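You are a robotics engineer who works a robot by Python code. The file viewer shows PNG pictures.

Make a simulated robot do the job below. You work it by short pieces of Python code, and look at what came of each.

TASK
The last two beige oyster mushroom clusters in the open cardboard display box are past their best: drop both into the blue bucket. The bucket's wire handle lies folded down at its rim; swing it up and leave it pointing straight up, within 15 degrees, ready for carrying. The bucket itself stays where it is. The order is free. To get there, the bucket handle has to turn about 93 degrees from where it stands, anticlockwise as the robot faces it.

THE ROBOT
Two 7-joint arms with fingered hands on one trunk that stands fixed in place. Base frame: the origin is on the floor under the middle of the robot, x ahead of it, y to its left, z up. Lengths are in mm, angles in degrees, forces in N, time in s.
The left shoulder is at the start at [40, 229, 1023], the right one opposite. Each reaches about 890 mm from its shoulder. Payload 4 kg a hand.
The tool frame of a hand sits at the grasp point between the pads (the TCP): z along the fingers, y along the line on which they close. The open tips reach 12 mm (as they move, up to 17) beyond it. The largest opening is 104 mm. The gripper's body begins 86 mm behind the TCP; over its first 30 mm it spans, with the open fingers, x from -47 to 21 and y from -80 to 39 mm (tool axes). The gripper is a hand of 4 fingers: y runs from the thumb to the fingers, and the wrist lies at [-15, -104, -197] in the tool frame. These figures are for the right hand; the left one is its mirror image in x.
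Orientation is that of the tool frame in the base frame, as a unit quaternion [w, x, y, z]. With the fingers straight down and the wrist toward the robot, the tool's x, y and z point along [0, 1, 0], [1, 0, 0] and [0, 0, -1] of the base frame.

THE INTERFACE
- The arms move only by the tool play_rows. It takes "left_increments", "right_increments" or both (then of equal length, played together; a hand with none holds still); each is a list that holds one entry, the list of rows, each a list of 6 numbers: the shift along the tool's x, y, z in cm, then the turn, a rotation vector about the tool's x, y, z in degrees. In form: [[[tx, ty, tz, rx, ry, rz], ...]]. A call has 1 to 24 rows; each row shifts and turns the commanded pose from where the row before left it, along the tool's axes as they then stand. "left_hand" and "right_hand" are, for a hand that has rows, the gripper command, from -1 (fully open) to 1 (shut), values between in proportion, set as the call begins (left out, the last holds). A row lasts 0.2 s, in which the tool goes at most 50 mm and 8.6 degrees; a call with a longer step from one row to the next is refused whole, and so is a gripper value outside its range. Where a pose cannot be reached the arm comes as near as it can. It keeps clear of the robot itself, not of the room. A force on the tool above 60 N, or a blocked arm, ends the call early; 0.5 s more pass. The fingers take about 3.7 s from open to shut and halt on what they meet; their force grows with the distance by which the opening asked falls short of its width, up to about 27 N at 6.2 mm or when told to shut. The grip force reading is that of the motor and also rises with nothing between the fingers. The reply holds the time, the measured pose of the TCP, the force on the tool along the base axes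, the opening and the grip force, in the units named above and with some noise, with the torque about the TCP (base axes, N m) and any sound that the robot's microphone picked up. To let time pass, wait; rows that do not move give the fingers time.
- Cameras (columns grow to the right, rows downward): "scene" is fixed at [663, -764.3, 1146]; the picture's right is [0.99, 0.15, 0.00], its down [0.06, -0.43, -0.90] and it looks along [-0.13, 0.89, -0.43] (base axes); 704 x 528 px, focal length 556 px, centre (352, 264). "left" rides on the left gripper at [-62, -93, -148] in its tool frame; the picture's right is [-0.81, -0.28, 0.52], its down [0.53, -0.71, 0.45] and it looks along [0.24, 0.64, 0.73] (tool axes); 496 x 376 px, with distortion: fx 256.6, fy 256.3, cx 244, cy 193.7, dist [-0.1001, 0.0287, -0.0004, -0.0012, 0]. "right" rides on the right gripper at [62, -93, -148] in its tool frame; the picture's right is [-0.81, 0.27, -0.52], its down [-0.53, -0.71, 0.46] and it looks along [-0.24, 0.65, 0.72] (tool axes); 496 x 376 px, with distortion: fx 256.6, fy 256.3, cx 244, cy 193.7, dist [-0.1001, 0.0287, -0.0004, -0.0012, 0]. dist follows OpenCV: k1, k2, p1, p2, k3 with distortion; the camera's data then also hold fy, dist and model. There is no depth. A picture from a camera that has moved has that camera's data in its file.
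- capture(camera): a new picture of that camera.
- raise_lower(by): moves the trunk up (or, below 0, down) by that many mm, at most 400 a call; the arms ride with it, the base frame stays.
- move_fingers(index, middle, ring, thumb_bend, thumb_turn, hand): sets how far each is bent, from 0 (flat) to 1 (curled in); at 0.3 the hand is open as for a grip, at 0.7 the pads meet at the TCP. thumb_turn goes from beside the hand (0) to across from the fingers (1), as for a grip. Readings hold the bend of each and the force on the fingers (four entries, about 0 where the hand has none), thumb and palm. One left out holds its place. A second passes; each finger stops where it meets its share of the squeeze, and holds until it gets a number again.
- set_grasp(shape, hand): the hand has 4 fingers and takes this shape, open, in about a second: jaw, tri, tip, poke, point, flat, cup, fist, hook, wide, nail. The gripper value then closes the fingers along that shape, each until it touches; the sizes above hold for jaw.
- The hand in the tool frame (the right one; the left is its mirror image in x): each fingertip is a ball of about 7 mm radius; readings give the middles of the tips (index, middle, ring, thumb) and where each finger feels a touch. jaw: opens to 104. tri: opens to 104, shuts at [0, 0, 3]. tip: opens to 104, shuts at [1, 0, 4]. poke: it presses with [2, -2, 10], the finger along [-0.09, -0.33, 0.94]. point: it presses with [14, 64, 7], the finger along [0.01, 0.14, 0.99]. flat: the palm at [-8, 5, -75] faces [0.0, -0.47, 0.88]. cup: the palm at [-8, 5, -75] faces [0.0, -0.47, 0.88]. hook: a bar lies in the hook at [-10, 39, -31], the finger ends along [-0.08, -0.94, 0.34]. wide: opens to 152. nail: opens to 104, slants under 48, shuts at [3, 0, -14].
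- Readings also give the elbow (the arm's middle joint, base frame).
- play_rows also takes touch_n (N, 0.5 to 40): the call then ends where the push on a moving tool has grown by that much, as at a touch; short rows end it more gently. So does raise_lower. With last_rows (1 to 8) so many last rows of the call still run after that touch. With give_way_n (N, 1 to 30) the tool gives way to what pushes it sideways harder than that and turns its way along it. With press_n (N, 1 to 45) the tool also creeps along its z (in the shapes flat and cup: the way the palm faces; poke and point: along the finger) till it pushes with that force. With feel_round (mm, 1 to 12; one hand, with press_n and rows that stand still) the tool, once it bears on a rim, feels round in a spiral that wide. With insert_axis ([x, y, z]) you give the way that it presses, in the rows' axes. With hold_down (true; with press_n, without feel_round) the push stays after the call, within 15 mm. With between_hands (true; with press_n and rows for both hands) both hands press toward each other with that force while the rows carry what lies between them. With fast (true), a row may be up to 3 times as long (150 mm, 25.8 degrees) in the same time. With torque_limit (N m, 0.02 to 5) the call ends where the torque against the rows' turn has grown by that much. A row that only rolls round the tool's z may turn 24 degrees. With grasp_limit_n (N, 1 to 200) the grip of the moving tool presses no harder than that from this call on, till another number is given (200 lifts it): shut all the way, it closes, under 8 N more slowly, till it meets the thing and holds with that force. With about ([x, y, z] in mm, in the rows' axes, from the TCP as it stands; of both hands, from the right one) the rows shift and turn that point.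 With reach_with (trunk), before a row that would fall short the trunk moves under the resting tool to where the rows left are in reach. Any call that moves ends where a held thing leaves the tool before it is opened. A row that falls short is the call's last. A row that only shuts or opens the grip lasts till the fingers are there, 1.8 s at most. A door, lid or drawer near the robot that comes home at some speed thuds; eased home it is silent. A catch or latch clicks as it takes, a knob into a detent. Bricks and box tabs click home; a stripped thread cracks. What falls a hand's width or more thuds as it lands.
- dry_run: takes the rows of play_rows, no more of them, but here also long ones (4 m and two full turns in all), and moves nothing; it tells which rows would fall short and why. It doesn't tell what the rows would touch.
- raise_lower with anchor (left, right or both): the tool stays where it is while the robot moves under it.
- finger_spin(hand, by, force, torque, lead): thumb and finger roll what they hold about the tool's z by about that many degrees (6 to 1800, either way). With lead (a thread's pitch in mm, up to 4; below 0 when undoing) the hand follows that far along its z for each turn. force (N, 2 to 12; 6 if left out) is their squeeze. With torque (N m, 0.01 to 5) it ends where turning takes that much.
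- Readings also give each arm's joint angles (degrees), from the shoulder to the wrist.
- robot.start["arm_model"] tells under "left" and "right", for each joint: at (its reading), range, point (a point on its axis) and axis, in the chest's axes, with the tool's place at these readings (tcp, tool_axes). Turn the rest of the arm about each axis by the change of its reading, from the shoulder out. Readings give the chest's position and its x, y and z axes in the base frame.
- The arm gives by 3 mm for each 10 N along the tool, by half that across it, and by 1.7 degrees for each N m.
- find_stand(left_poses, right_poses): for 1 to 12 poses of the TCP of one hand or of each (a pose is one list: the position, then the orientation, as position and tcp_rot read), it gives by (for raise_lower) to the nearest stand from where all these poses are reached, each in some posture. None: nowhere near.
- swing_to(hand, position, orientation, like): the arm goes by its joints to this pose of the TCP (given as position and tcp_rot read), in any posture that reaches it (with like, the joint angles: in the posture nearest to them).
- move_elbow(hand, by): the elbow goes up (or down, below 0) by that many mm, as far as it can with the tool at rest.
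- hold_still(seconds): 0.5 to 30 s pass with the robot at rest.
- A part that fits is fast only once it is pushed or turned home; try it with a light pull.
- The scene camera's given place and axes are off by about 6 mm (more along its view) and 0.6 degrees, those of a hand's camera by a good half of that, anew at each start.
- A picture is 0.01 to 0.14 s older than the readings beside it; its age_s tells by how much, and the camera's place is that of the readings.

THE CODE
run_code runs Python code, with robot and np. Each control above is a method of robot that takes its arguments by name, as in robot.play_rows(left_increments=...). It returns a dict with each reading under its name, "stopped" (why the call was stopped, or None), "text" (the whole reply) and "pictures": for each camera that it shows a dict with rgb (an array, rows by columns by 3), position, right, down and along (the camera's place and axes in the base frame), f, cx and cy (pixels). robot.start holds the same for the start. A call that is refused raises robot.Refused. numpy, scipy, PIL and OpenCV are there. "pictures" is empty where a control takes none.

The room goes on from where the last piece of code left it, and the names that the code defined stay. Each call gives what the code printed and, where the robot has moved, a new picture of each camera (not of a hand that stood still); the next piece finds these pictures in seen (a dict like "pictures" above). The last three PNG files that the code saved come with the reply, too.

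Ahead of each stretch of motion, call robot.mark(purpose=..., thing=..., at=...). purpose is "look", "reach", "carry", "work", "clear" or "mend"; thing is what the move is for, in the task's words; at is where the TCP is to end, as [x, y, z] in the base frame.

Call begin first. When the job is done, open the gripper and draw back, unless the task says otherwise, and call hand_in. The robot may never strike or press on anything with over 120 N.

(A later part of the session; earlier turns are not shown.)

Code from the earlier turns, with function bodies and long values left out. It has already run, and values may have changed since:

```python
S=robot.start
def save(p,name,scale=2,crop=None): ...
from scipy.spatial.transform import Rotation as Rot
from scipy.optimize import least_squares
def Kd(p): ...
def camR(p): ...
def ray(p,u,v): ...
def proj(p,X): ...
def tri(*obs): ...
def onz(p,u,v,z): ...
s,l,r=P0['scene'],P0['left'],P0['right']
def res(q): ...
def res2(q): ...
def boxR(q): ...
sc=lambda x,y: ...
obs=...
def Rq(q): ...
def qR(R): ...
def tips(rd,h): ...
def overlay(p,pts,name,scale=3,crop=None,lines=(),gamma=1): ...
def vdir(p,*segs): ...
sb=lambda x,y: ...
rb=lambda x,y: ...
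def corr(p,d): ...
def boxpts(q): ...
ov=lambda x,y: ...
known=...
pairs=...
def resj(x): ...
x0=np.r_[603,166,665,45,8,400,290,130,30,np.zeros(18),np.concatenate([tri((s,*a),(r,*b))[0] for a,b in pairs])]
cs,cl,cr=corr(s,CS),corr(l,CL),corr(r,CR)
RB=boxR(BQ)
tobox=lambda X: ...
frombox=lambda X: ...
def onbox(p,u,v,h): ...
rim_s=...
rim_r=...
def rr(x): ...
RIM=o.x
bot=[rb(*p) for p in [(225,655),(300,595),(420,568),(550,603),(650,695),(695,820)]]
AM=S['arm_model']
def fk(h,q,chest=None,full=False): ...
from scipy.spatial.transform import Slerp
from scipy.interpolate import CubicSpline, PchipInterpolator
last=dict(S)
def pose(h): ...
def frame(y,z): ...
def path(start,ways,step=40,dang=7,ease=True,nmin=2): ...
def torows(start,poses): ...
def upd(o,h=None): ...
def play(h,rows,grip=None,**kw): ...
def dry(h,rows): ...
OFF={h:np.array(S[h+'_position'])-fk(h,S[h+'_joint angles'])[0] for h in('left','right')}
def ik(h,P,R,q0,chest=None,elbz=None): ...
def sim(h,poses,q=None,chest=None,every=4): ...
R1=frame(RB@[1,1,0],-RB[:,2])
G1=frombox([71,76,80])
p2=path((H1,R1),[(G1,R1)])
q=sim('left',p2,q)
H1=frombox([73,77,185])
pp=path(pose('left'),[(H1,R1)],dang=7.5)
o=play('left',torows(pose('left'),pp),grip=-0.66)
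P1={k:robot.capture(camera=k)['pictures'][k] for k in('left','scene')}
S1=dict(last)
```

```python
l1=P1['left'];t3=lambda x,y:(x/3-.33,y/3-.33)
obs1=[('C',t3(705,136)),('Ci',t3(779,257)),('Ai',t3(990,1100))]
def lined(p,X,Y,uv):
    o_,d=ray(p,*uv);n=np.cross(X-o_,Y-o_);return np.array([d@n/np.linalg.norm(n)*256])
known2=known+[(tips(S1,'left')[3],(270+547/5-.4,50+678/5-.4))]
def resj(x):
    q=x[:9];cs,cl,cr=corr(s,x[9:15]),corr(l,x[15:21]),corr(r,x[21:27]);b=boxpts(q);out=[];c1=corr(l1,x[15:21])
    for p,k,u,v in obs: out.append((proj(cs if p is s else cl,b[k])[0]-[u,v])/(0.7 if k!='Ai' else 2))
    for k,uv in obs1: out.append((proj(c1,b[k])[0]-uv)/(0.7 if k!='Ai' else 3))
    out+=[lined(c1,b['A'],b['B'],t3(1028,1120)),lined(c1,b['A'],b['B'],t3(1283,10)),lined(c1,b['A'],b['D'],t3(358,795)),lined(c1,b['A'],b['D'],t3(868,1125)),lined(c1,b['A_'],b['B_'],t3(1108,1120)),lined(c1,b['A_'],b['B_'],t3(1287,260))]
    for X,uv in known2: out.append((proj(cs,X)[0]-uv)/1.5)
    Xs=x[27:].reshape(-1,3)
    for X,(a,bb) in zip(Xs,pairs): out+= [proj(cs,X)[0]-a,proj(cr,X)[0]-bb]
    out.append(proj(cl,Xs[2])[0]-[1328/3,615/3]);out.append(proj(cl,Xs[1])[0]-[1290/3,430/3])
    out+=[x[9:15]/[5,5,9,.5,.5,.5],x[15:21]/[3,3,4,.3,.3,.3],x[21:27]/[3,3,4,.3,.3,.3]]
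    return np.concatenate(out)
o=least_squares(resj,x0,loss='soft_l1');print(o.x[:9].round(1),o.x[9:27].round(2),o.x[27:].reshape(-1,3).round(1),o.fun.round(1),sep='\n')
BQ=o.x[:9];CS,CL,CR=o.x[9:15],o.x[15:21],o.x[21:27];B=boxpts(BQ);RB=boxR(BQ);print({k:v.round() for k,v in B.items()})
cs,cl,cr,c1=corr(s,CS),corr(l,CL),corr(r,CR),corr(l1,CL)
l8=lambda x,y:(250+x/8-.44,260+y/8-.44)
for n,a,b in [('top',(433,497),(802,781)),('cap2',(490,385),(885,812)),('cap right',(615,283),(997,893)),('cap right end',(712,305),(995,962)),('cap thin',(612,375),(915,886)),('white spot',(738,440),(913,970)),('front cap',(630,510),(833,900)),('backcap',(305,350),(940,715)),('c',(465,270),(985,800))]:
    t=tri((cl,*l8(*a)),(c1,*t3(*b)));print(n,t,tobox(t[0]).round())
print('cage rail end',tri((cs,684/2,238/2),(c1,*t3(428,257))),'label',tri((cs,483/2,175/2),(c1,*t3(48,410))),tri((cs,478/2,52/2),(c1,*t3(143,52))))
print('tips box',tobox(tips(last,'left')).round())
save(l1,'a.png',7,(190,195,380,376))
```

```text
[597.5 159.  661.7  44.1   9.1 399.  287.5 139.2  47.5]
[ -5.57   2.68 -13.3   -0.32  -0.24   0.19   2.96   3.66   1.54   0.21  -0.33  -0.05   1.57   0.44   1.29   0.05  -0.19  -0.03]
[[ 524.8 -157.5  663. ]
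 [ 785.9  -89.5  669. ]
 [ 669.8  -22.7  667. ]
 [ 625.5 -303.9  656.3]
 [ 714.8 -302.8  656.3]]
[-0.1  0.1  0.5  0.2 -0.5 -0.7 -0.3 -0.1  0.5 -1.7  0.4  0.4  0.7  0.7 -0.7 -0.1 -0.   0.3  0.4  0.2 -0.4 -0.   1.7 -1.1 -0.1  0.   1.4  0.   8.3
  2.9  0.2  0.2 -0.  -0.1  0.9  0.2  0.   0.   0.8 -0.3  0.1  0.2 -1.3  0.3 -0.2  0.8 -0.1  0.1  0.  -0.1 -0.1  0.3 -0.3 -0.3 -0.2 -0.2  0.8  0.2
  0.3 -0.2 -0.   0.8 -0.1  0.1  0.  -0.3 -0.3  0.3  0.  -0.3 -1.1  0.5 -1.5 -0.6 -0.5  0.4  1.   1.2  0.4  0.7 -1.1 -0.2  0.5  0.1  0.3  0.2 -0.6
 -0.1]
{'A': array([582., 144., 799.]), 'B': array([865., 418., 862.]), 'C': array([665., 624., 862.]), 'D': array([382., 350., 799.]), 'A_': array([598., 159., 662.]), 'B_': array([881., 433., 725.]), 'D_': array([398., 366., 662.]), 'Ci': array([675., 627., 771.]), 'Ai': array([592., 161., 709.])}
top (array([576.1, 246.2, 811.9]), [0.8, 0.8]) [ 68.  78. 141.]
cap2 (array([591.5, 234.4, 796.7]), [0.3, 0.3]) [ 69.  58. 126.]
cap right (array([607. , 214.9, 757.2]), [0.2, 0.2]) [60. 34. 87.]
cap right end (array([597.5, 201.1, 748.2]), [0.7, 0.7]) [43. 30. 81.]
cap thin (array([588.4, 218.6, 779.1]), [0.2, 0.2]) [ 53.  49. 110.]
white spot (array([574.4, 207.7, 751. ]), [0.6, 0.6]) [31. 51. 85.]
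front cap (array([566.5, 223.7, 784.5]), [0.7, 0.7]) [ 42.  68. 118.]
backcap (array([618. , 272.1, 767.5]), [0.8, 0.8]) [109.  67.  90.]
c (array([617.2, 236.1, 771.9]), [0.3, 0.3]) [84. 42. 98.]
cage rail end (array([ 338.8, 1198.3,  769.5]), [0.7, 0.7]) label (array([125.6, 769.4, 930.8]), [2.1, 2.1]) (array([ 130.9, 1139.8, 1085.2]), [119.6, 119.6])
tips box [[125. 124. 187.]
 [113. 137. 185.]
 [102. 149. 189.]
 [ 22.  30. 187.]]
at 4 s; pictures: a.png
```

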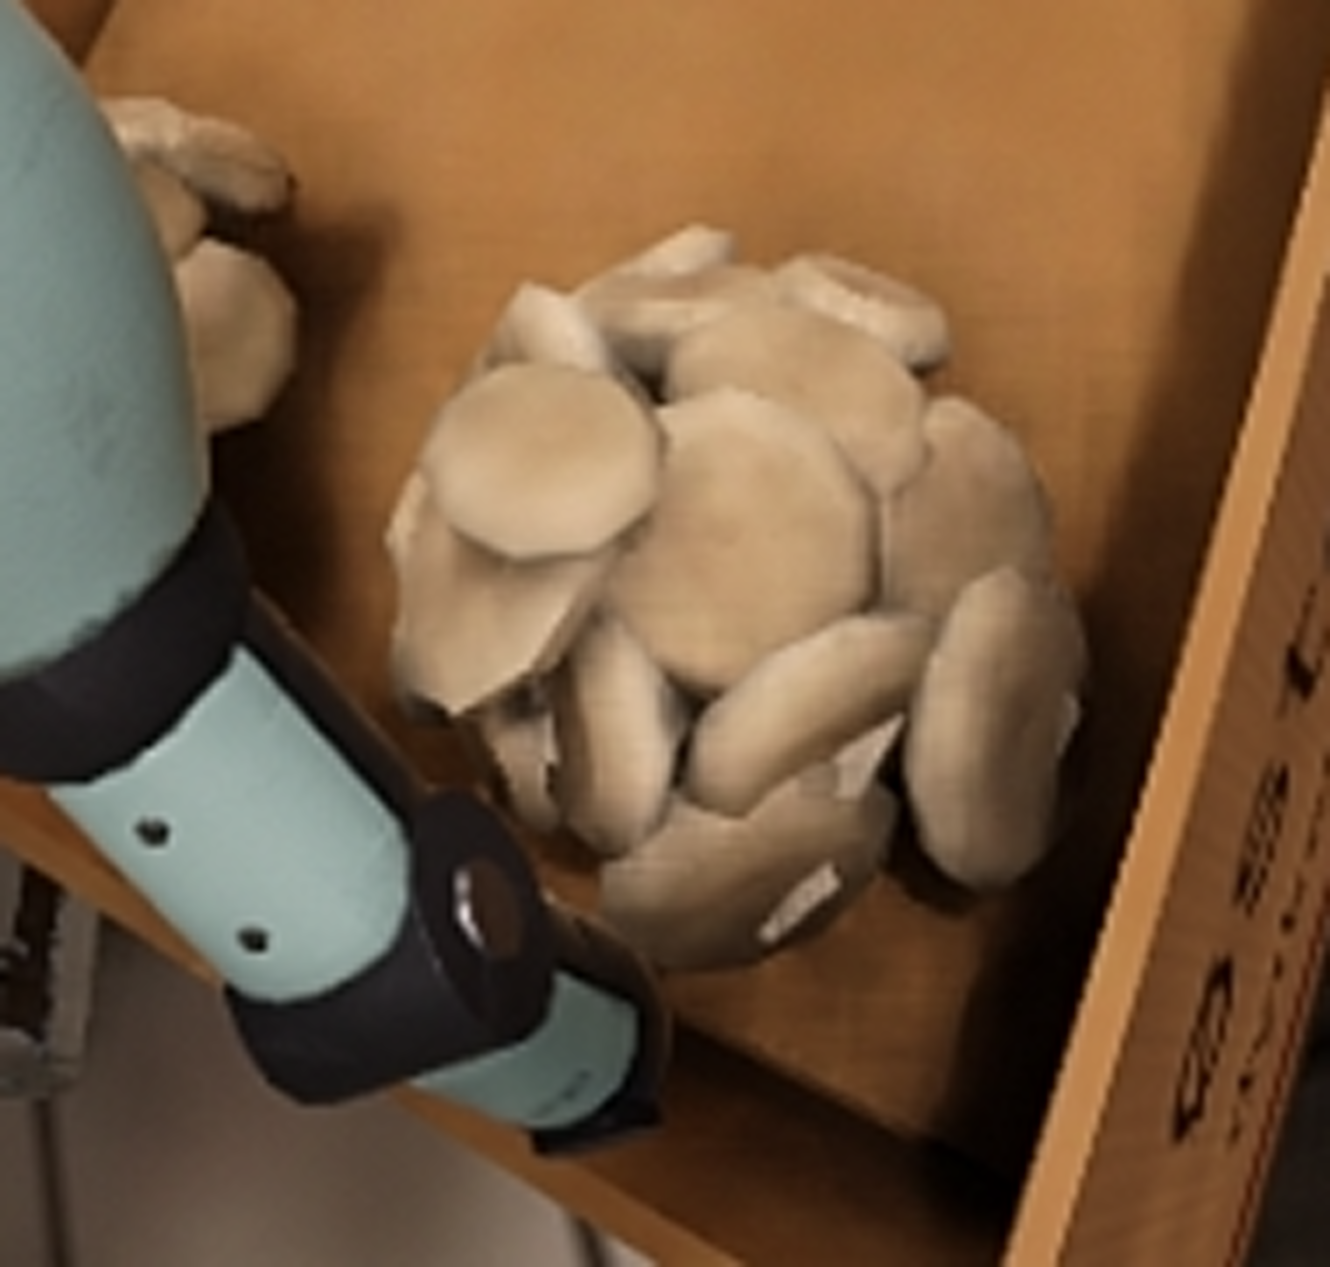

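```python
R1=frame(RB@[1,1,0],-RB[:,2]);G1=frombox([73,74,80])
robot.mark(purpose="reach",thing="first oyster mushroom cluster",at=[float(v) for v in G1.round()])
pp=path(pose('left'),[(frombox([75,75.5,145]),R1),(G1,R1)],step=15,ease=False)
o=play('left',torows(pose('left'),pp),touch_n=5);print(o['stopped'],tobox(last['left_position']).round(),tobox(tips(last,'left')).round())
p=robot.capture(camera='left')['pictures']['left'];save(p,'a.png',3)
```

```text
clock: 9.0
left_position: [590.4, 252.3, 752.8]
left_tcp_rot: [0.058, 0.008, 0.997, 0.055]
left_contact_force: [0.2, 0.2, 0.4]
left_wrist_torque: [-0.01, 0.0, -0.02]
left_gripper_width: 126.9
left_grip_force: 0.0
left_shape: wide
left_bend: [0.25, 0.24, 0.23, 0.0, 1.0]
left_finger forces: [0.0, 0.1, 0.1, 0.0, 0.0, 0.0]
left_fingertips: [[-6.5, 69.0, -4.1], [11.3, 69.6, -2.2], [27.9, 70.5, -6.1], [0.2, -70.5, -4.5]]
left_joint angles: [99.7, 26.6, -118.5, 88.7, 72.3, -101.0, 152.7]
left_elbow: [359.0, 359.2, 1063.2]
left joints allow a turn about the tool's z of: [120.0, -40.0]
trunk travel left (down, up): [-228.0, 279.0]
chest position: [14.2, -0.4, 1022.0]
chest axes: [[0.9999, 0.0, -0.0137], [0.0, 1.0, 0.0], [0.0137, 0.0, 0.9999]]
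None [73. 72. 81.] [[127. 116.  85.]
 [115. 129.  83.]
 [103. 142.  87.]
 [ 23.  22.  85.]]
at 9 s; pictures: scene, left, a.png
```

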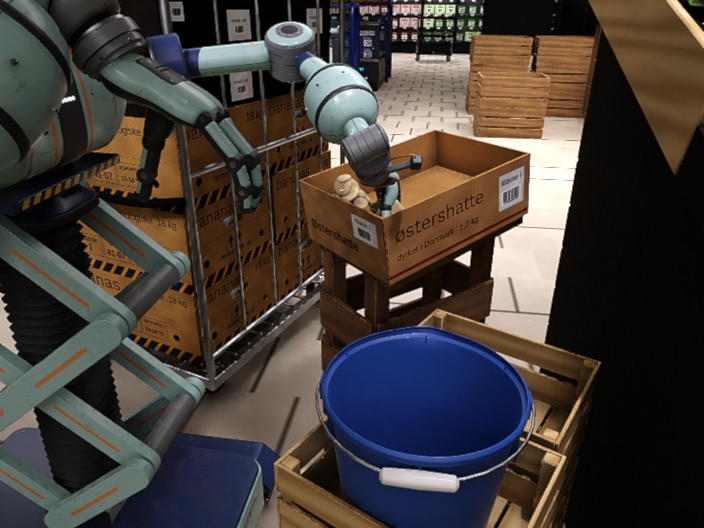

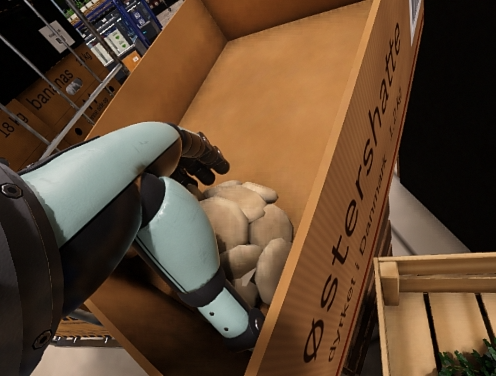

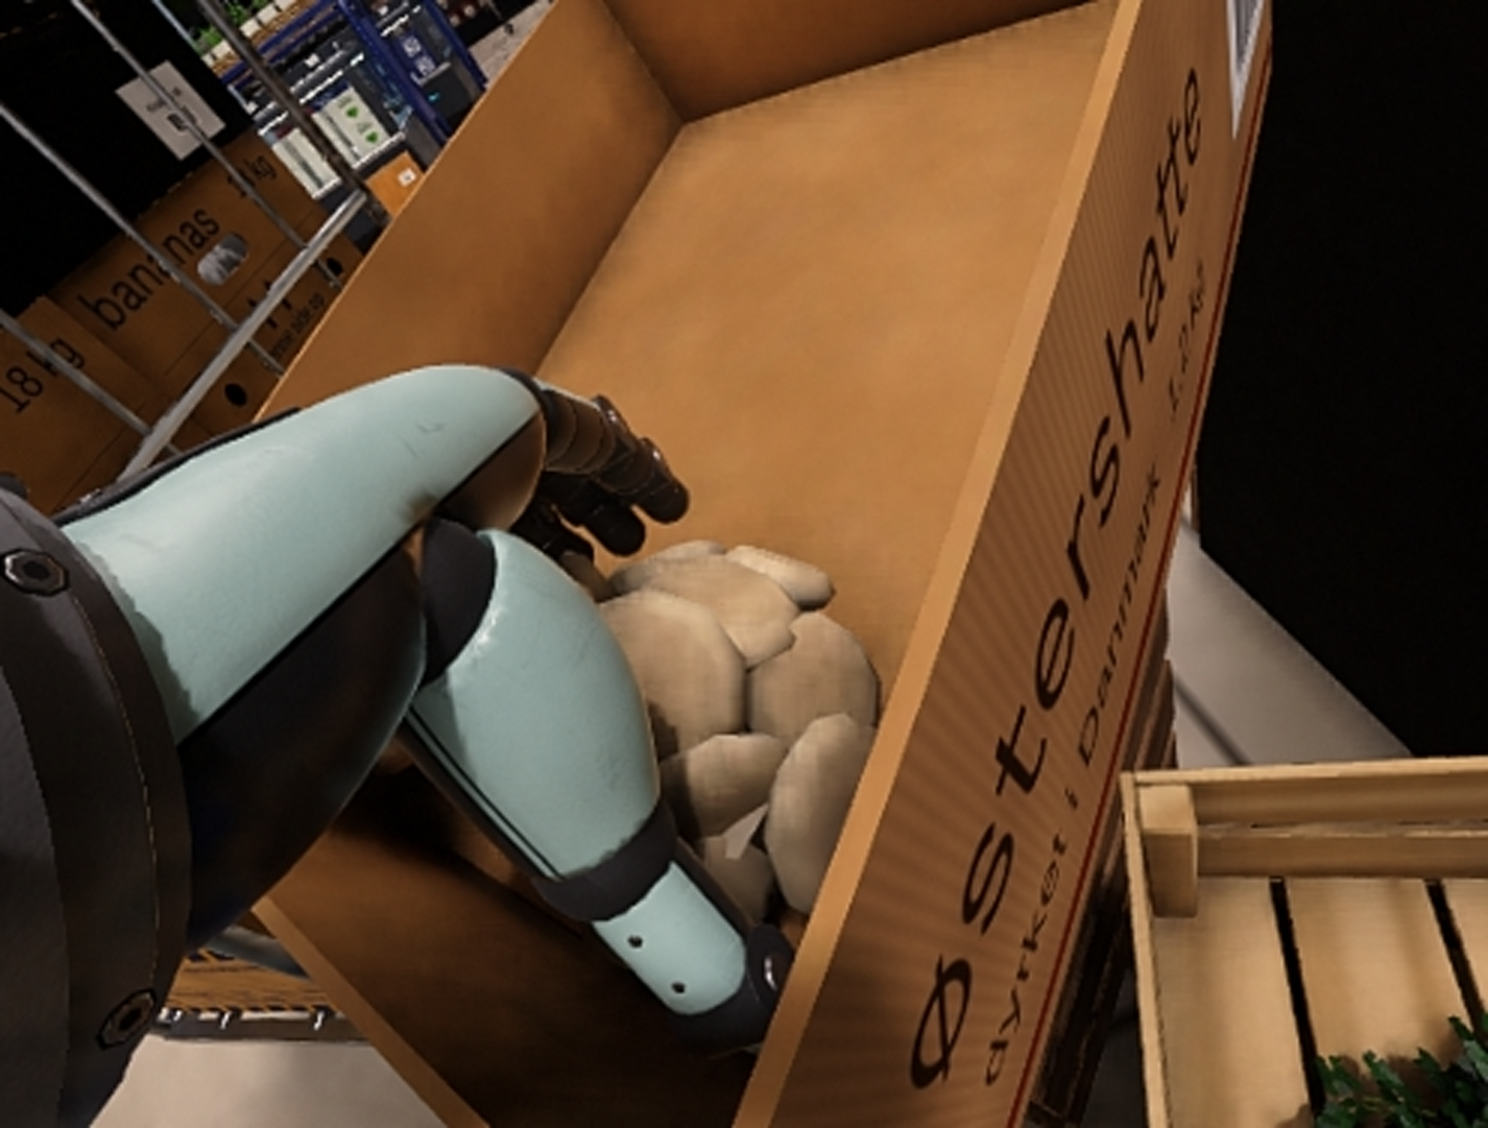

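```python
P2=p
o=play('left',[[0]*6],grip=1,grasp_limit_n=10);print(o['stopped'],tobox(tips(last,'left')).round())
p=robot.capture(camera='left')['pictures']['left'];save(p,'a.png',3)
```

```text
clock: 11.1
left_position: [590.0, 252.4, 753.9]
left_tcp_rot: [0.058, 0.009, 0.997, 0.053]
left_contact_force: [0.2, -0.4, 1.4]
left_mean force: [-0.08, -0.23, 0.32]
left_wrist_torque: [-0.11, -0.02, 0.0]
left_gripper_width: 96.5
left_grip_force: 10.0
left_shape: wide
left_bend: [0.33, 0.35, 0.38, 0.32, 0.98]
left_finger forces: [4.3, 2.8, 0.5, 0.1, 9.0, 0.1]
left_fingertips: [[-6.2, 53.6, 3.8], [11.3, 53.2, 3.8], [26.1, 49.6, 0.3], [-0.5, -57.8, 2.1]]
left_touch: [[-6.6, 48.7, 6.2], [9.3, 48.0, 5.6], [27.5, 44.6, 1.9], [-0.2, -50.4, -0.4]]
left_joint angles: [99.8, 26.6, -118.4, 88.9, 72.4, -100.9, 152.7]
left_elbow: [358.3, 357.9, 1061.2]
left joints allow a turn about the tool's z of: [120.0, -40.0]
trunk travel left (down, up): [-228.0, 279.0]
chest position: [14.0, -0.5, 1022.0]
chest axes: [[0.9999, 0.0, -0.0134], [0.0, 1.0, 0.0001], [0.0134, -0.0001, 0.9999]]
None [[116. 106.  78.]
 [103. 118.  78.]
 [ 90. 126.  81.]
 [ 33.  31.  80.]]
at 11 s; pictures: scene, left, a.png
```

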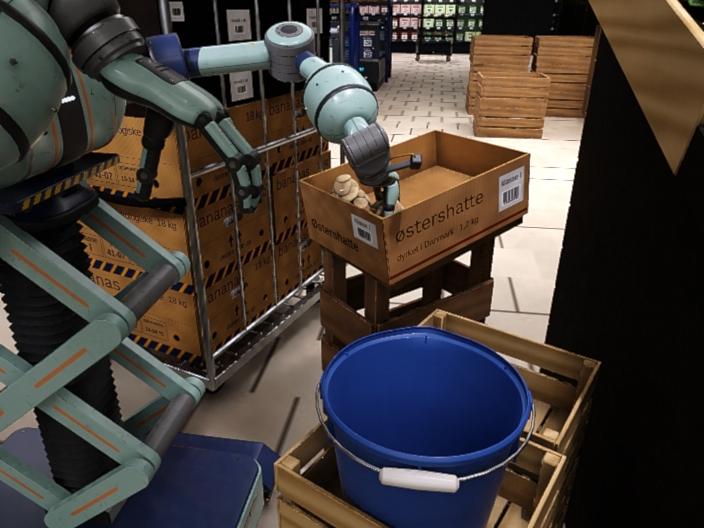

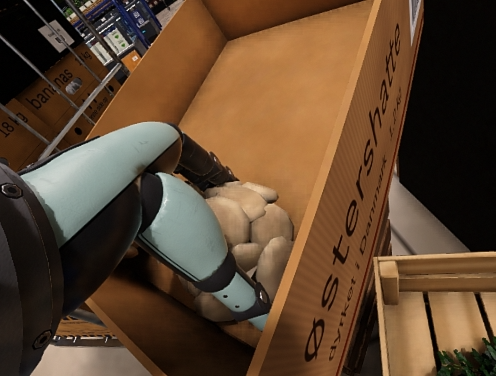

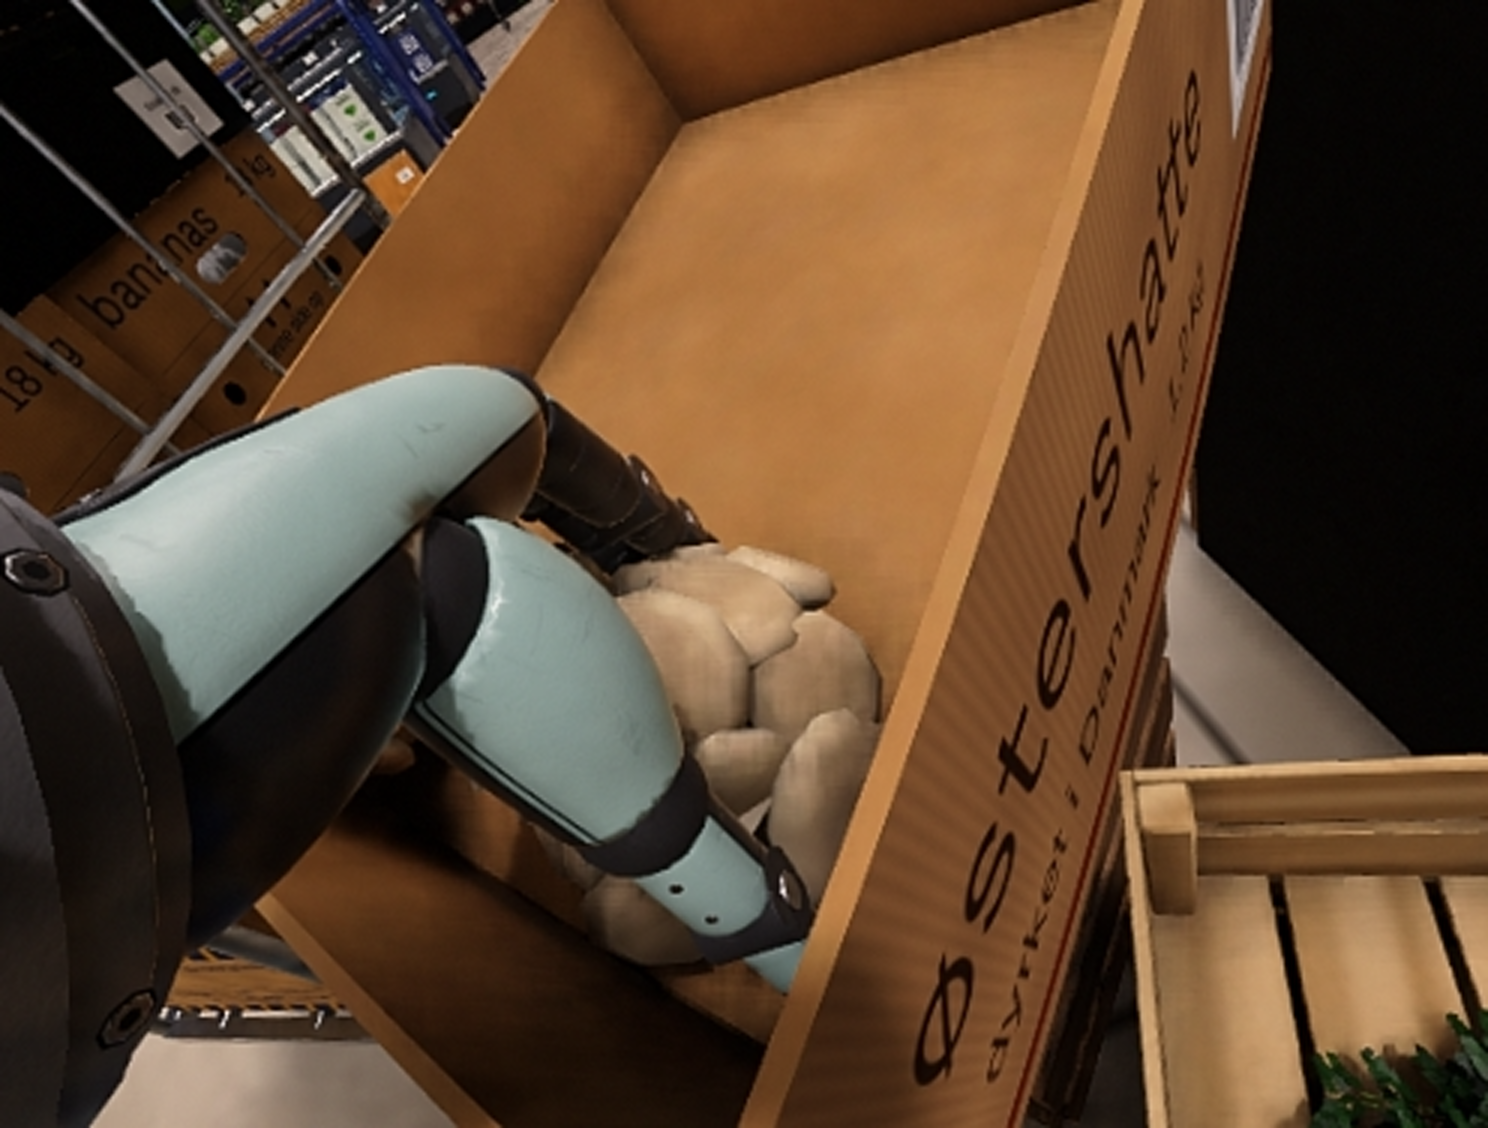

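```python
def yawtilt(yaw,tilt):
    h=np.array([np.cos(np.radians(yaw)),np.sin(np.radians(yaw)),0]);t=np.radians(tilt)
    return frame(h,h*np.sin(t)+np.array([0,0,-np.cos(t)]))
U1=frombox([80,80,200]);RD=yawtilt(-15,10);DP=np.array([668,-150,625.])
RU=Slerp([0,1],Rot.from_matrix([R1,RD]))
pa=path(pose('left'),[(frombox([77,76,130]),R1),(U1,RU(.12).as_matrix())],step=24)
pb=path(pa[-1],[(np.array([600,110,870.]),RU(.5).as_matrix()),(np.array([655,-115,775.]),RU(.92).as_matrix()),(np.array([666,-148,700.]),RD),(DP,RD)],step=42,dang=7.5)
print(len(pa),len(pb));q=sim('left',pa);q=sim('left',pb,q,every=2)
rows=torows(pose('left'),pa[1::2]+pb);print(len(rows));o=dry('left',rows[:24])
```

```text
6 16
3 [580. 251. 836.] [ 109.   30. -116.   97.   75. -106.  146.] 0.0 elb [ 339.  379. 1111.] wr [ 514.  129. 1025.]
5 [576. 250. 872.] [ 113.   32. -115.  101.   74. -106.  140.] 0.0 elb [ 326.  389. 1131.] wr [ 497.  132. 1059.]
1 [581. 215. 872.] [ 114.   30. -115.  103.   71. -102.  135.] 0.0 elb [ 331.  378. 1135.] wr [ 480.  110. 1057.]
3 [590. 162. 871.] [ 113.   26. -114.  105.   67.  -96.  127.] 0.0 elb [ 339.  357. 1139.] wr [ 465.   79. 1055.]
5 [602. 102. 870.] [ 113.   22. -113.  103.   63.  -89.  119.] 0.0 elb [ 349.  330. 1139.] wr [ 459.   46. 1052.]
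7 [619.  23. 852.] [ 110.   14. -112.   97.   60.  -80.  110.] 0.0 elb [ 365.  283. 1126.] wr [ 467.   -3. 1034.]
9 [640. -61. 815.] [ 104.    4. -113.   85.   56.  -69.  100.] 0.0 elb [ 378.  226. 1095.] wr [486. -56. 998.]
11 [ 657. -121.  768.] [  98.   -3. -114.   73.   54.  -56.   89.] 0.0 elb [ 382.  185. 1056.] wr [508. -86. 951.]
13 [ 667. -149.  688.] [  88.   -8. -118.   60.   50.  -45.   83.] 0.0 elb [377. 153. 998.] wr [523. -99. 872.]
15 [ 668. -150.  625.] [  80.  -12. -121.   51.   46.  -40.   84.] 0.0 elb [365. 133. 952.] wr [ 524. -100.  809.]
19
every row is in reach
left fingertips at the last pose, as now bent (base frame): [[720.0, -167.0, 629.0], [723.0, -151.0, 629.0], [724.0, -134.0, 632.0], [614.0, -134.0, 612.0]]
at 11 s; pictures: scene
```

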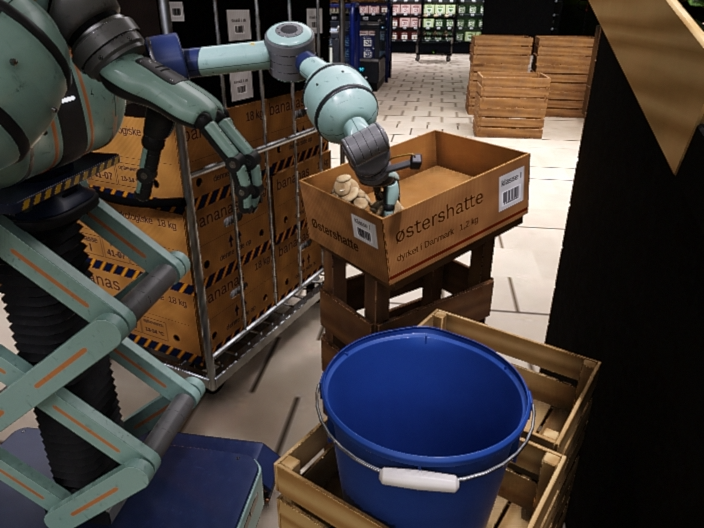

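```python
robot.mark(purpose="carry",thing="first oyster mushroom cluster",at=[float(v) for v in DP])
o=play('left',torows(pose('left'),pa));print(o['stopped'])
P3=o['pictures'].get('left');print(o['pictures'].keys())
if o['stopped'] is None and last['left_gripper_width']>85 and last['left_finger forces'][4]>5:
    o=play('left',torows(pa[-1],pb));print(o['stopped'])
if P3 is not None: save(P3,'a.png',3)
```

```text
clock: 12.8
left_position: [576.1, 251.7, 869.8]
left_tcp_rot: [0.059, 0.114, 0.99, 0.056]
left_contact_force: [0.3, -0.6, -0.9]
left_wrist_torque: [0.0, 0.0, 0.0]
left_gripper_width: 95.1
left_grip_force: 9.9
left_shape: wide
left_bend: [0.33, 0.35, 0.38, 0.33, 0.98]
left_finger forces: [4.4, 2.6, 0.9, 0.0, 8.4, 0.1]
left_fingertips: [[-6.3, 53.0, 4.3], [11.3, 53.2, 3.8], [27.1, 50.0, 0.8], [0.4, -57.3, 2.0]]
left_touch: [[-6.2, 47.8, 4.9], [10.1, 48.4, 5.8], [27.2, 43.9, 1.7], [-0.6, -50.6, -0.2]]
left_joint angles: [113.5, 32.2, -116.0, 100.6, 74.3, -104.7, 141.0]
left_elbow: [326.4, 392.6, 1133.5]
left joints allow a turn about the tool's z of: [280.0, -50.0]
trunk travel left (down, up): [-228.0, 279.0]
chest position: [14.2, -0.1, 1022.5]
chest axes: [[0.9999, 0.0, -0.0137], [0.0, 1.0, -0.0004], [0.0137, 0.0004, 0.9999]]
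None
dict_keys([])
clock: 17.0
left_position: [668.9, -148.4, 623.2]
left_tcp_rot: [0.067, 0.788, 0.61, 0.051]
left_contact_force: [0.2, 0.2, -1.5]
left_wrist_torque: [-0.02, -0.04, -0.02]
left_gripper_width: 96.9
left_grip_force: 9.9
left_shape: wide
left_bend: [0.34, 0.35, 0.39, 0.21, 0.98]
left_finger forces: [7.3, 1.6, 0.2, 0.0, 9.1, 0.0]
left_fingertips: [[-6.4, 52.1, 4.5], [11.5, 52.0, 4.9], [27.7, 47.5, 1.1], [0.2, -59.4, 2.0]]
left_touch: [[-5.0, 41.4, -8.6], [9.3, 46.1, 7.3], -, [-1.4, -51.5, 0.2]]
left_joint angles: [68.2, -9.0, -94.3, 47.2, 29.5, -47.1, 67.5]
left_elbow: [347.6, 144.5, 895.3]
left joints allow a turn about the tool's z of: [20.0, -20.0]
trunk travel left (down, up): [-228.0, 279.0]
chest position: [14.2, -0.5, 1022.0]
chest axes: [[0.9999, 0.0, -0.0138], [0.0, 1.0, 0.0001], [0.0138, -0.0001, 0.9999]]
None
at 17 s; pictures: scene, left
```

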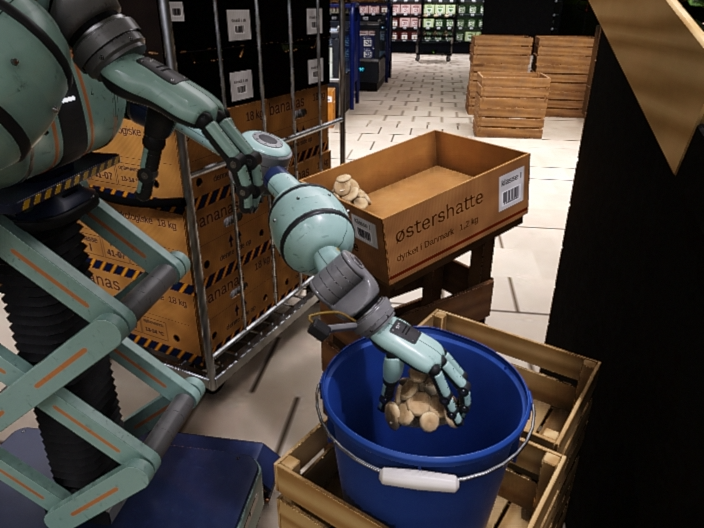

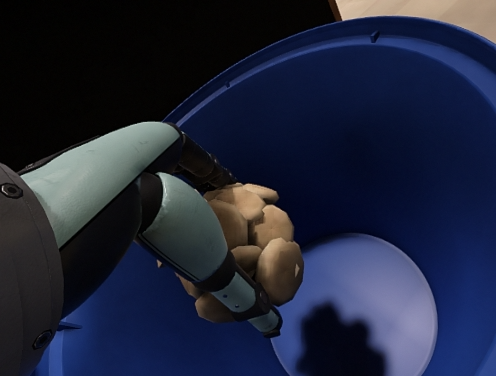

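```python
robot.mark(purpose="clear",thing="first oyster mushroom cluster",at=[float(v) for v in DP])
o=play('left',[[0]*6],grip=-0.68);print(o['stopped'])
P4={k:robot.capture(camera=k)['pictures'][k] for k in('left','scene')}
c2=corr(P2,CL)
print('top2',onbox(cs,290+430/8-.44,120+465/8-.44,141),onbox(cs,290+430/8-.44,120+465/8-.44,146),onbox(cs,290+430/8-.44,120+465/8-.44,136))
for x,y in [(295,185),(298,320),(210,430),(160,100)]: print(onbox(c1,190+x/7,195+y/7,85))
print('cage rail end',tri((cs,684/2,238/2),(c1,*t3(428,257)),(c2,*t3(362,195))))
print('cage base far',tri((cs,690/2,520/2),(c1,*t3(590,1050))))
print('near post',onz(cs,380/2,348/2,769.5))
```

```text
clock: 18.4
left_position: [669.9, -148.8, 622.0]
left_tcp_rot: [0.067, 0.789, 0.609, 0.051]
left_contact_force: [0.5, 0.2, 0.2]
left_mean force: [0.08, 0.07, -0.16]
left_wrist_torque: [0.0, 0.0, 0.0]
left_gripper_width: 127.4
left_grip_force: 0.1
left_shape: wide
left_bend: [0.24, 0.24, 0.22, 0.0, 1.0]
left_finger forces: [0.0, 0.0, 0.2, 0.1, 0.1, 0.0]
left_fingertips: [[-6.2, 70.4, -4.5], [10.6, 71.5, -2.9], [28.4, 70.3, -7.2], [0.6, -71.5, -5.7]]
left_joint angles: [68.3, -9.0, -94.2, 47.2, 29.6, -47.2, 67.5]
left_elbow: [350.0, 144.7, 898.5]
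left joints allow a turn about the tool's z of: [20.0, -20.0]
trunk travel left (down, up): [-228.0, 279.0]
chest position: [14.1, -0.4, 1022.0]
chest axes: [[0.9999, 0.0, -0.0136], [0.0, 1.0, 0.0], [0.0136, 0.0, 0.9999]]
heard: thud
None
top2 [ 67.1 214.8 141. ] [ 60.4 204.1 146. ] [ 73.9 225.4 136. ]
[104.8 177.   85. ]
[ 81.9 164.2  85. ]
[ 59.1 172.6  85. ]
[114.4 217.7  85. ]
cage rail end (array([ 330.6, 1239.5,  760.4]), [1.6, 2.9, 1.9])
cage base far (array([471.1, 231.1, 698. ]), [38.2, 38.2])
near post [ 88.1 455.  769.5]
at 18 s; pictures: scene, left
```

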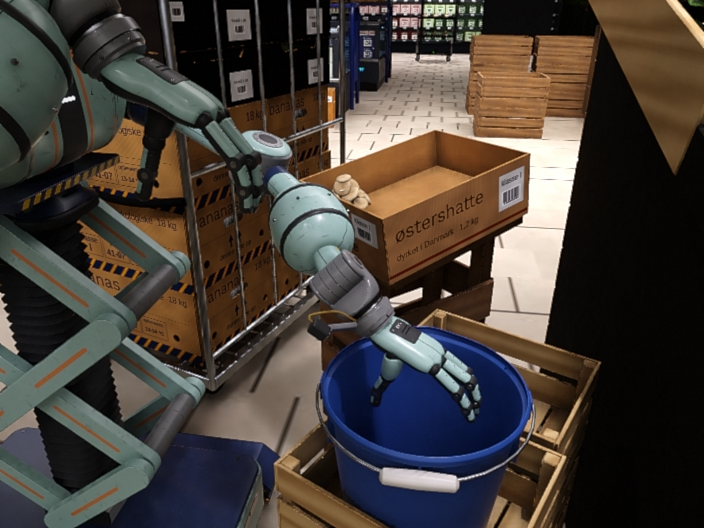

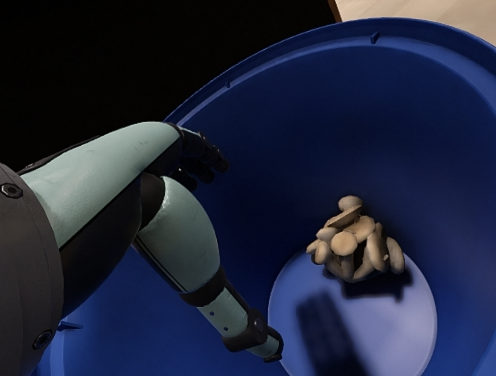

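```python
for z in (80,110,140): print(z,onz(c1,*t3(592,1050),z),onz(c1,*t3(240,1045),z),onz(cs,425/2,778/2,z),onz(cs,640/2,600/2,z))
POST=np.array([88,455.]);FAR=np.array([337,1205.]);BACK=POST+np.array([-.95,.31])*600
def dseg(p,a,b):
    t=np.clip((p-a)@(b-a)/((b-a)@(b-a)),0,1);return np.linalg.norm(p-a-t*(b-a))
def cage(pts):
    L=np.vstack([np.linspace(pts[1],pts[3],10),np.linspace(pts[3],pts[5],10)])
    return round(min(min(dseg(p[:2],POST,FAR),dseg(p[:2],POST,BACK)) for p in L))
def sim(h,poses,q=None,chest=None,every=4):
    q=np.array(last[h+'_joint angles']) if q is None else q
    chest=last['chest position'] if chest is None else chest
    for i,(P,R) in enumerate(poses):
        q,e,pts=ik(h,P,R,q,chest)
        if i%every==every-1 or i==len(poses)-1: print(i,P.round(),q.round(),round(e,1),'elb',pts[3].round(),'wr',pts[5].round(),'cage',cage(pts))
    return q
R2=frame(RB@[1,-1,0],-RB[:,2]);H2=frombox([76,211,190]);G2=frombox([74,213,80])
RU2=Slerp([0,1],Rot.from_matrix([RD,R2]))
pc=path(pose('left'),[(np.array([660,-140,720.]),RD),(np.array([600,60,860.]),RU2(.4).as_matrix()),(H2+[40,-80,15],RU2(.85).as_matrix()),(H2,R2)],step=42)
for dz in (0,120,250):
    ch=np.array(last['chest position'])+[0,0,dz];print('dz',dz)
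    q=sim('left',pc[:9],every=9);q=sim('left',pc[9:],q,chest=ch,every=3);q=sim('left',path((H2,R2),[(G2,R2)]),q,chest=ch)
print()
for ez in (1050,1100,1150,1200,1250,1300):
    q,e,pts=ik('left',H2,R2,np.array([120,40,-100,120,50,-90,80.]),elbz=ez);print(ez,q.round(),round(e,1),pts[3].round(),cage(pts))
    sim('left',path((H2,R2),[(G2,R2)]),q,every=9)
```

```text
80 [ 31.7 478.   80. ] [-661.3  710.7   80. ] [ 49.3 510.6  80. ] [ 263.9 1105.4   80. ]
110 [ 50.9 466.7 110. ] [-619.4  691.7  110. ] [ 66.4 474.5 110. ] [ 275.  1052.5  110. ]
140 [ 70.1 455.4 140. ] [-577.4  672.8  140. ] [ 83.5 438.3 140. ] [286.1 999.7 140. ]
dz 0
8 [600.  59. 860.] [ 88.  32. -83. 108.  48. -80.  67.] 0.0 elb [ 349.  384. 1015.] wr [ 456.   87. 1048.] cage 181
2 [560. 173. 873.] [ 89.  50. -81. 121.  52. -81.  64.] 0.0 elb [ 285.  473. 1023.] wr [ 416.  188. 1063.] cage 126
5 [511. 288. 874.] [ 89.  70. -80. 130.  56. -77.  57.] 0.0 elb [ 184.  543. 1025.] wr [ 369.  289. 1066.] cage 51
7 [483. 342. 861.] [ 87.  81. -81. 133.  56. -72.  53.] 0.0 elb [ 123.  564. 1023.] wr [ 342.  338. 1054.] cage 1
3 [493. 354. 752.] [ 76.  80. -90. 128.  38. -59.  60.] 0.0 elb [ 125.  563. 1001.] wr [352. 350. 945.] cage 1
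dz 120
8 [600.  59. 860.] [ 88.  32. -83. 108.  48. -80.  67.] 0.0 elb [ 349.  384. 1015.] wr [ 456.   87. 1048.] cage 181
2 [560. 173. 873.] [ 77.  50. -89. 119.  35. -72.  71.] 0.0 elb [ 280.  472. 1090.] wr [ 416.  188. 1063.] cage 125
5 [511. 288. 874.] [ 77.  70. -90. 128.  36. -67.  66.] 0.0 elb [ 183.  542. 1109.] wr [ 369.  289. 1066.] cage 51
7 [483. 342. 861.] [ 75.  80. -91. 130.  35. -60.  64.] 0.0 elb [ 128.  562. 1118.] wr [ 342.  338. 1054.] cage 4
3 [493. 354. 752.] [ 64.  74. -97. 119.  18. -50.  75.] 0.0 elb [ 150.  551. 1084.] wr [352. 350. 945.] cage 28
dz 250
8 [600.  59. 860.] [ 88.  32. -83. 108.  48. -80.  67.] 0.0 elb [ 349.  384. 1015.] wr [ 456.   87. 1048.] cage 181
2 [560. 173. 873.] [ 65.  46. -95. 109.  19. -63.  78.] 0.0 elb [ 275.  455. 1158.] wr [ 416.  188. 1063.] cage 130
5 [511. 288. 874.] [ 63.  64. -96. 118.  16. -57.  78.] 0.0 elb [ 197.  525. 1189.] wr [ 369.  289. 1066.] cage 64
7 [483. 342. 861.] [ 61.  72. -98. 119.  13. -51.  79.] 0.0 elb [ 156.  547. 1203.] wr [ 342.  337. 1054.] cage 33
3 [493. 354. 752.] [ 50.  62. -98. 101.  -1. -42.  90.] 0.0 elb [ 180.  520. 1149.] wr [352. 350. 945.] cage 56

1050 [ 116.   80. -111.  133.   57.  -68.   56.] 0.0 [ 121.  564. 1050.] 0
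3 [493. 354. 752.] [ 103.   79. -119.  128.   38.  -56.   65.] 0.0 elb [ 132.  562. 1028.] wr [352. 350. 945.] cage 8
1100 [ 146.   75. -146.  132.   58.  -61.   61.] 0.2 [ 119.  558. 1097.] 0
3 [493. 354. 752.] [ 126.   74. -146.  128.   36.  -51.   73.] 0.0 elb [ 144.  555. 1066.] wr [352. 350. 945.] cage 21
1150 [ 146.   74. -146.  132.   58.  -61.   62.] 3.5 [ 123.  555. 1103.] 2
3 [493. 354. 752.] [ 126.   74. -146.  128.   36.  -51.   73.] 0.0 elb [ 144.  555. 1066.] wr [352. 350. 945.] cage 21
1200 [ 146.   72. -146.  132.   58.  -61.   63.] 6.6 [ 128.  553. 1109.] 7
3 [493. 354. 752.] [ 126.   74. -146.  128.   36.  -51.   73.] 0.0 elb [ 144.  555. 1066.] wr [352. 350. 945.] cage 21
1250 [ 146.   71. -146.  132.   59.  -61.   63.] 9.7 [ 132.  550. 1114.] 11
3 [493. 354. 752.] [ 126.   74. -146.  128.   36.  -51.   73.] 0.0 elb [ 144.  555. 1066.] wr [352. 350. 945.] cage 21
1300 [ 146.   70. -146.  131.   59.  -61.   64.] 12.7 [ 135.  547. 1120.] 16
3 [493. 354. 752.] [ 126.   74. -146.  128.   36.  -51.   73.] 0.0 elb [ 144.  555. 1066.] wr [352. 350. 945.] cage 21
at 18 s; pictures: none, as the robot has not moved
```

```python
POST=np.array([85,452.]);BACK=POST+np.array([-.95,.31])*600
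def iksw(h,P,R,phi,chest,q0):
    # phi: 0 elbow down, 90 out, 180 up
    q,e,pts=ik(h,P,R,q0,chest);sh,el,wr=pts[1],pts[3],pts[5];a=(wr-sh)/np.linalg.norm(wr-sh)
    c=sh+a*((el-sh)@a);rad=np.linalg.norm(el-c);d=np.array([0,0,-1.]);d-=a*(d@a);d/=np.linalg.norm(d);o_=np.cross(a,d)*(1 if h=='left' else -1)
    T=c+rad*(np.cos(np.radians(phi))*d+np.sin(np.radians(phi))*o_);rg=np.array(AM[h]['range'])
    def f(q):
        p,Rr,pts=fk(h,q,chest,True)
        return np.r_[p+OFF[h]-P,np.degrees(Rot.from_matrix(Rr@R.T).as_rotvec())*4,(pts[3]-T)*.03]
    o=least_squares(f,q,bounds=(rg[:,0]+.5,rg[:,1]-.5));return o.x,np.linalg.norm(o.fun[:6]),fk(h,o.x,chest,True)[2]
for dz in (0,150,270):
    ch=np.array(last['chest position'])+[0,0,dz];print('dz',dz)
    for phi in (0,15,30,45,120,150):
        for n,P in (('H',H2),('G',G2)):
            q,e,pts=iksw('left',P,R2,phi,ch,np.array([70,60,-80,120,40,-70,60.]));print(' ',phi,n,q.round(),round(e,1),pts[3].round(),cage(pts))
save(P4['scene'],'a.png',4,(0,0,352,264))
```

```text
dz 0
  0 H [  28.   32.    7.  133.   31. -114.   11.] 0.3 [202. 413. 779.] 114
  0 G [  16.    6.   20.  128.   11. -102.  -18.] 0.0 [162. 276. 702.] 192
  15 H [  28.   32.    7.  133.   31. -114.   11.] 0.1 [202. 414. 780.] 114
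  15 G [ 12.  19.  14. 128.  19. -99.  -4.] 0.0 [137. 345. 711.] 119
  30 H [  27.   37.    4.  133.   35. -112.   16.] 0.0 [193. 437. 792.] 96
  30 G [ 10.  31.   7. 128.  26. -94.   9.] 0.0 [119. 411. 739.] 53
  45 H [  27.   50.   -3.  133.   43. -103.   28.] 0.0 [168. 492. 838.] 58
  45 G [  9.  44.   0. 128.  31. -87.  21.] 0.0 [107. 469. 783.] 15
  120 H [ 147.   75. -146.  133.   58.  -61.   61.] 0.2 [ 118.  557. 1096.] 1
  120 G [ 126.   74. -146.  128.   36.  -51.   73.] 0.1 [ 144.  555. 1068.] 24
  150 H [ 147.   75. -146.  132.   58.  -61.   61.] 0.5 [ 119.  557. 1097.] 2
  150 G [ 126.   74. -146.  128.   36.  -51.   73.] 0.3 [ 145.  555. 1068.] 24
dz 150
  0 H [  9.   3.  20. 129.   9. -95. -18.] 0.0 [124. 259. 838.] 195
  0 G [  1.   1.  21. 116.  11. -74. -23.] 0.0 [ 77. 243. 829.] 193
  15 H [  6.  16.  13. 129.  16. -92.  -5.] 0.0 [102. 329. 847.] 125
  15 G [ -2.  12.  13. 116.  14. -72. -10.] 0.0 [ 57. 308. 836.] 140
  30 H [  3.  29.   6. 129.  21. -88.   9.] 0.0 [ 88. 396. 874.] 56
  30 G [ -4.  24.   5. 116.  17. -68.   4.] 0.0 [ 48. 372. 858.] 83
  45 H [  3.  42.  -1. 129.  26. -82.  21.] 0.0 [ 83. 456. 916.] 4
  45 G [ -4.  36.  -4. 116.  18. -64.  17.] 0.0 [ 50. 431. 892.] 30
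  120 H [ 118.   71. -146.  129.   26.  -51.   84.] 0.0 [ 165.  549. 1210.] 40
  120 G [  91.   66. -135.  116.    8.  -46.   96.] 0.0 [ 201.  534. 1154.] 65
  150 H [ 118.   71. -146.  129.   26.  -51.   84.] 0.3 [ 166.  548. 1211.] 40
  150 G [  99.   61. -146.  116.    6.  -45.  105.] 0.1 [ 221.  523. 1176.] 81
dz 270
  0 H [ -1.  -0.  20. 116.  10. -72. -22.] 0.0 [ 61. 236. 947.] 195
  0 G [ -2.  -1.  21.  97.  13. -53. -28.] 0.0 [ 56. 235. 947.] 192
  15 H [ -5.  11.  11. 116.  13. -70.  -9.] 0.0 [ 43. 302. 954.] 144
  15 G [ -5.  10.  11.  97.  13. -50. -14.] 0.0 [ 40. 292. 952.] 150
  30 H [ -6.  23.   3. 116.  15. -67.   5.] 0.0 [ 36. 367. 976.] 89
  30 G [ -6.  20.   1.  97.  13. -48.   1.] 0.0 [ 36. 349. 968.] 104
  45 H [ -6.  36.  -6. 116.  16. -63.  19.] 0.0 [  41.  427. 1009.] 36
  45 G [ -5.  31. -10.  97.  11. -45.  17.] 0.0 [ 43. 402. 993.] 57
  120 H [  88.   65. -134.  116.    6.  -49.   98.] 0.0 [ 206.  531. 1265.] 69
  120 G [  62.   58. -117.   97.   -6.  -42.  104.] 0.0 [ 214.  507. 1183.] 81
  150 H [  97.   60. -146.  116.    3.  -48.  108.] 0.1 [ 230.  517. 1289.] 87
  150 G [  80.   48. -146.   97.  -11.  -44.  128.] 0.0 [ 275.  474. 1226.] 122
at 18 s; pictures: a.png
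```

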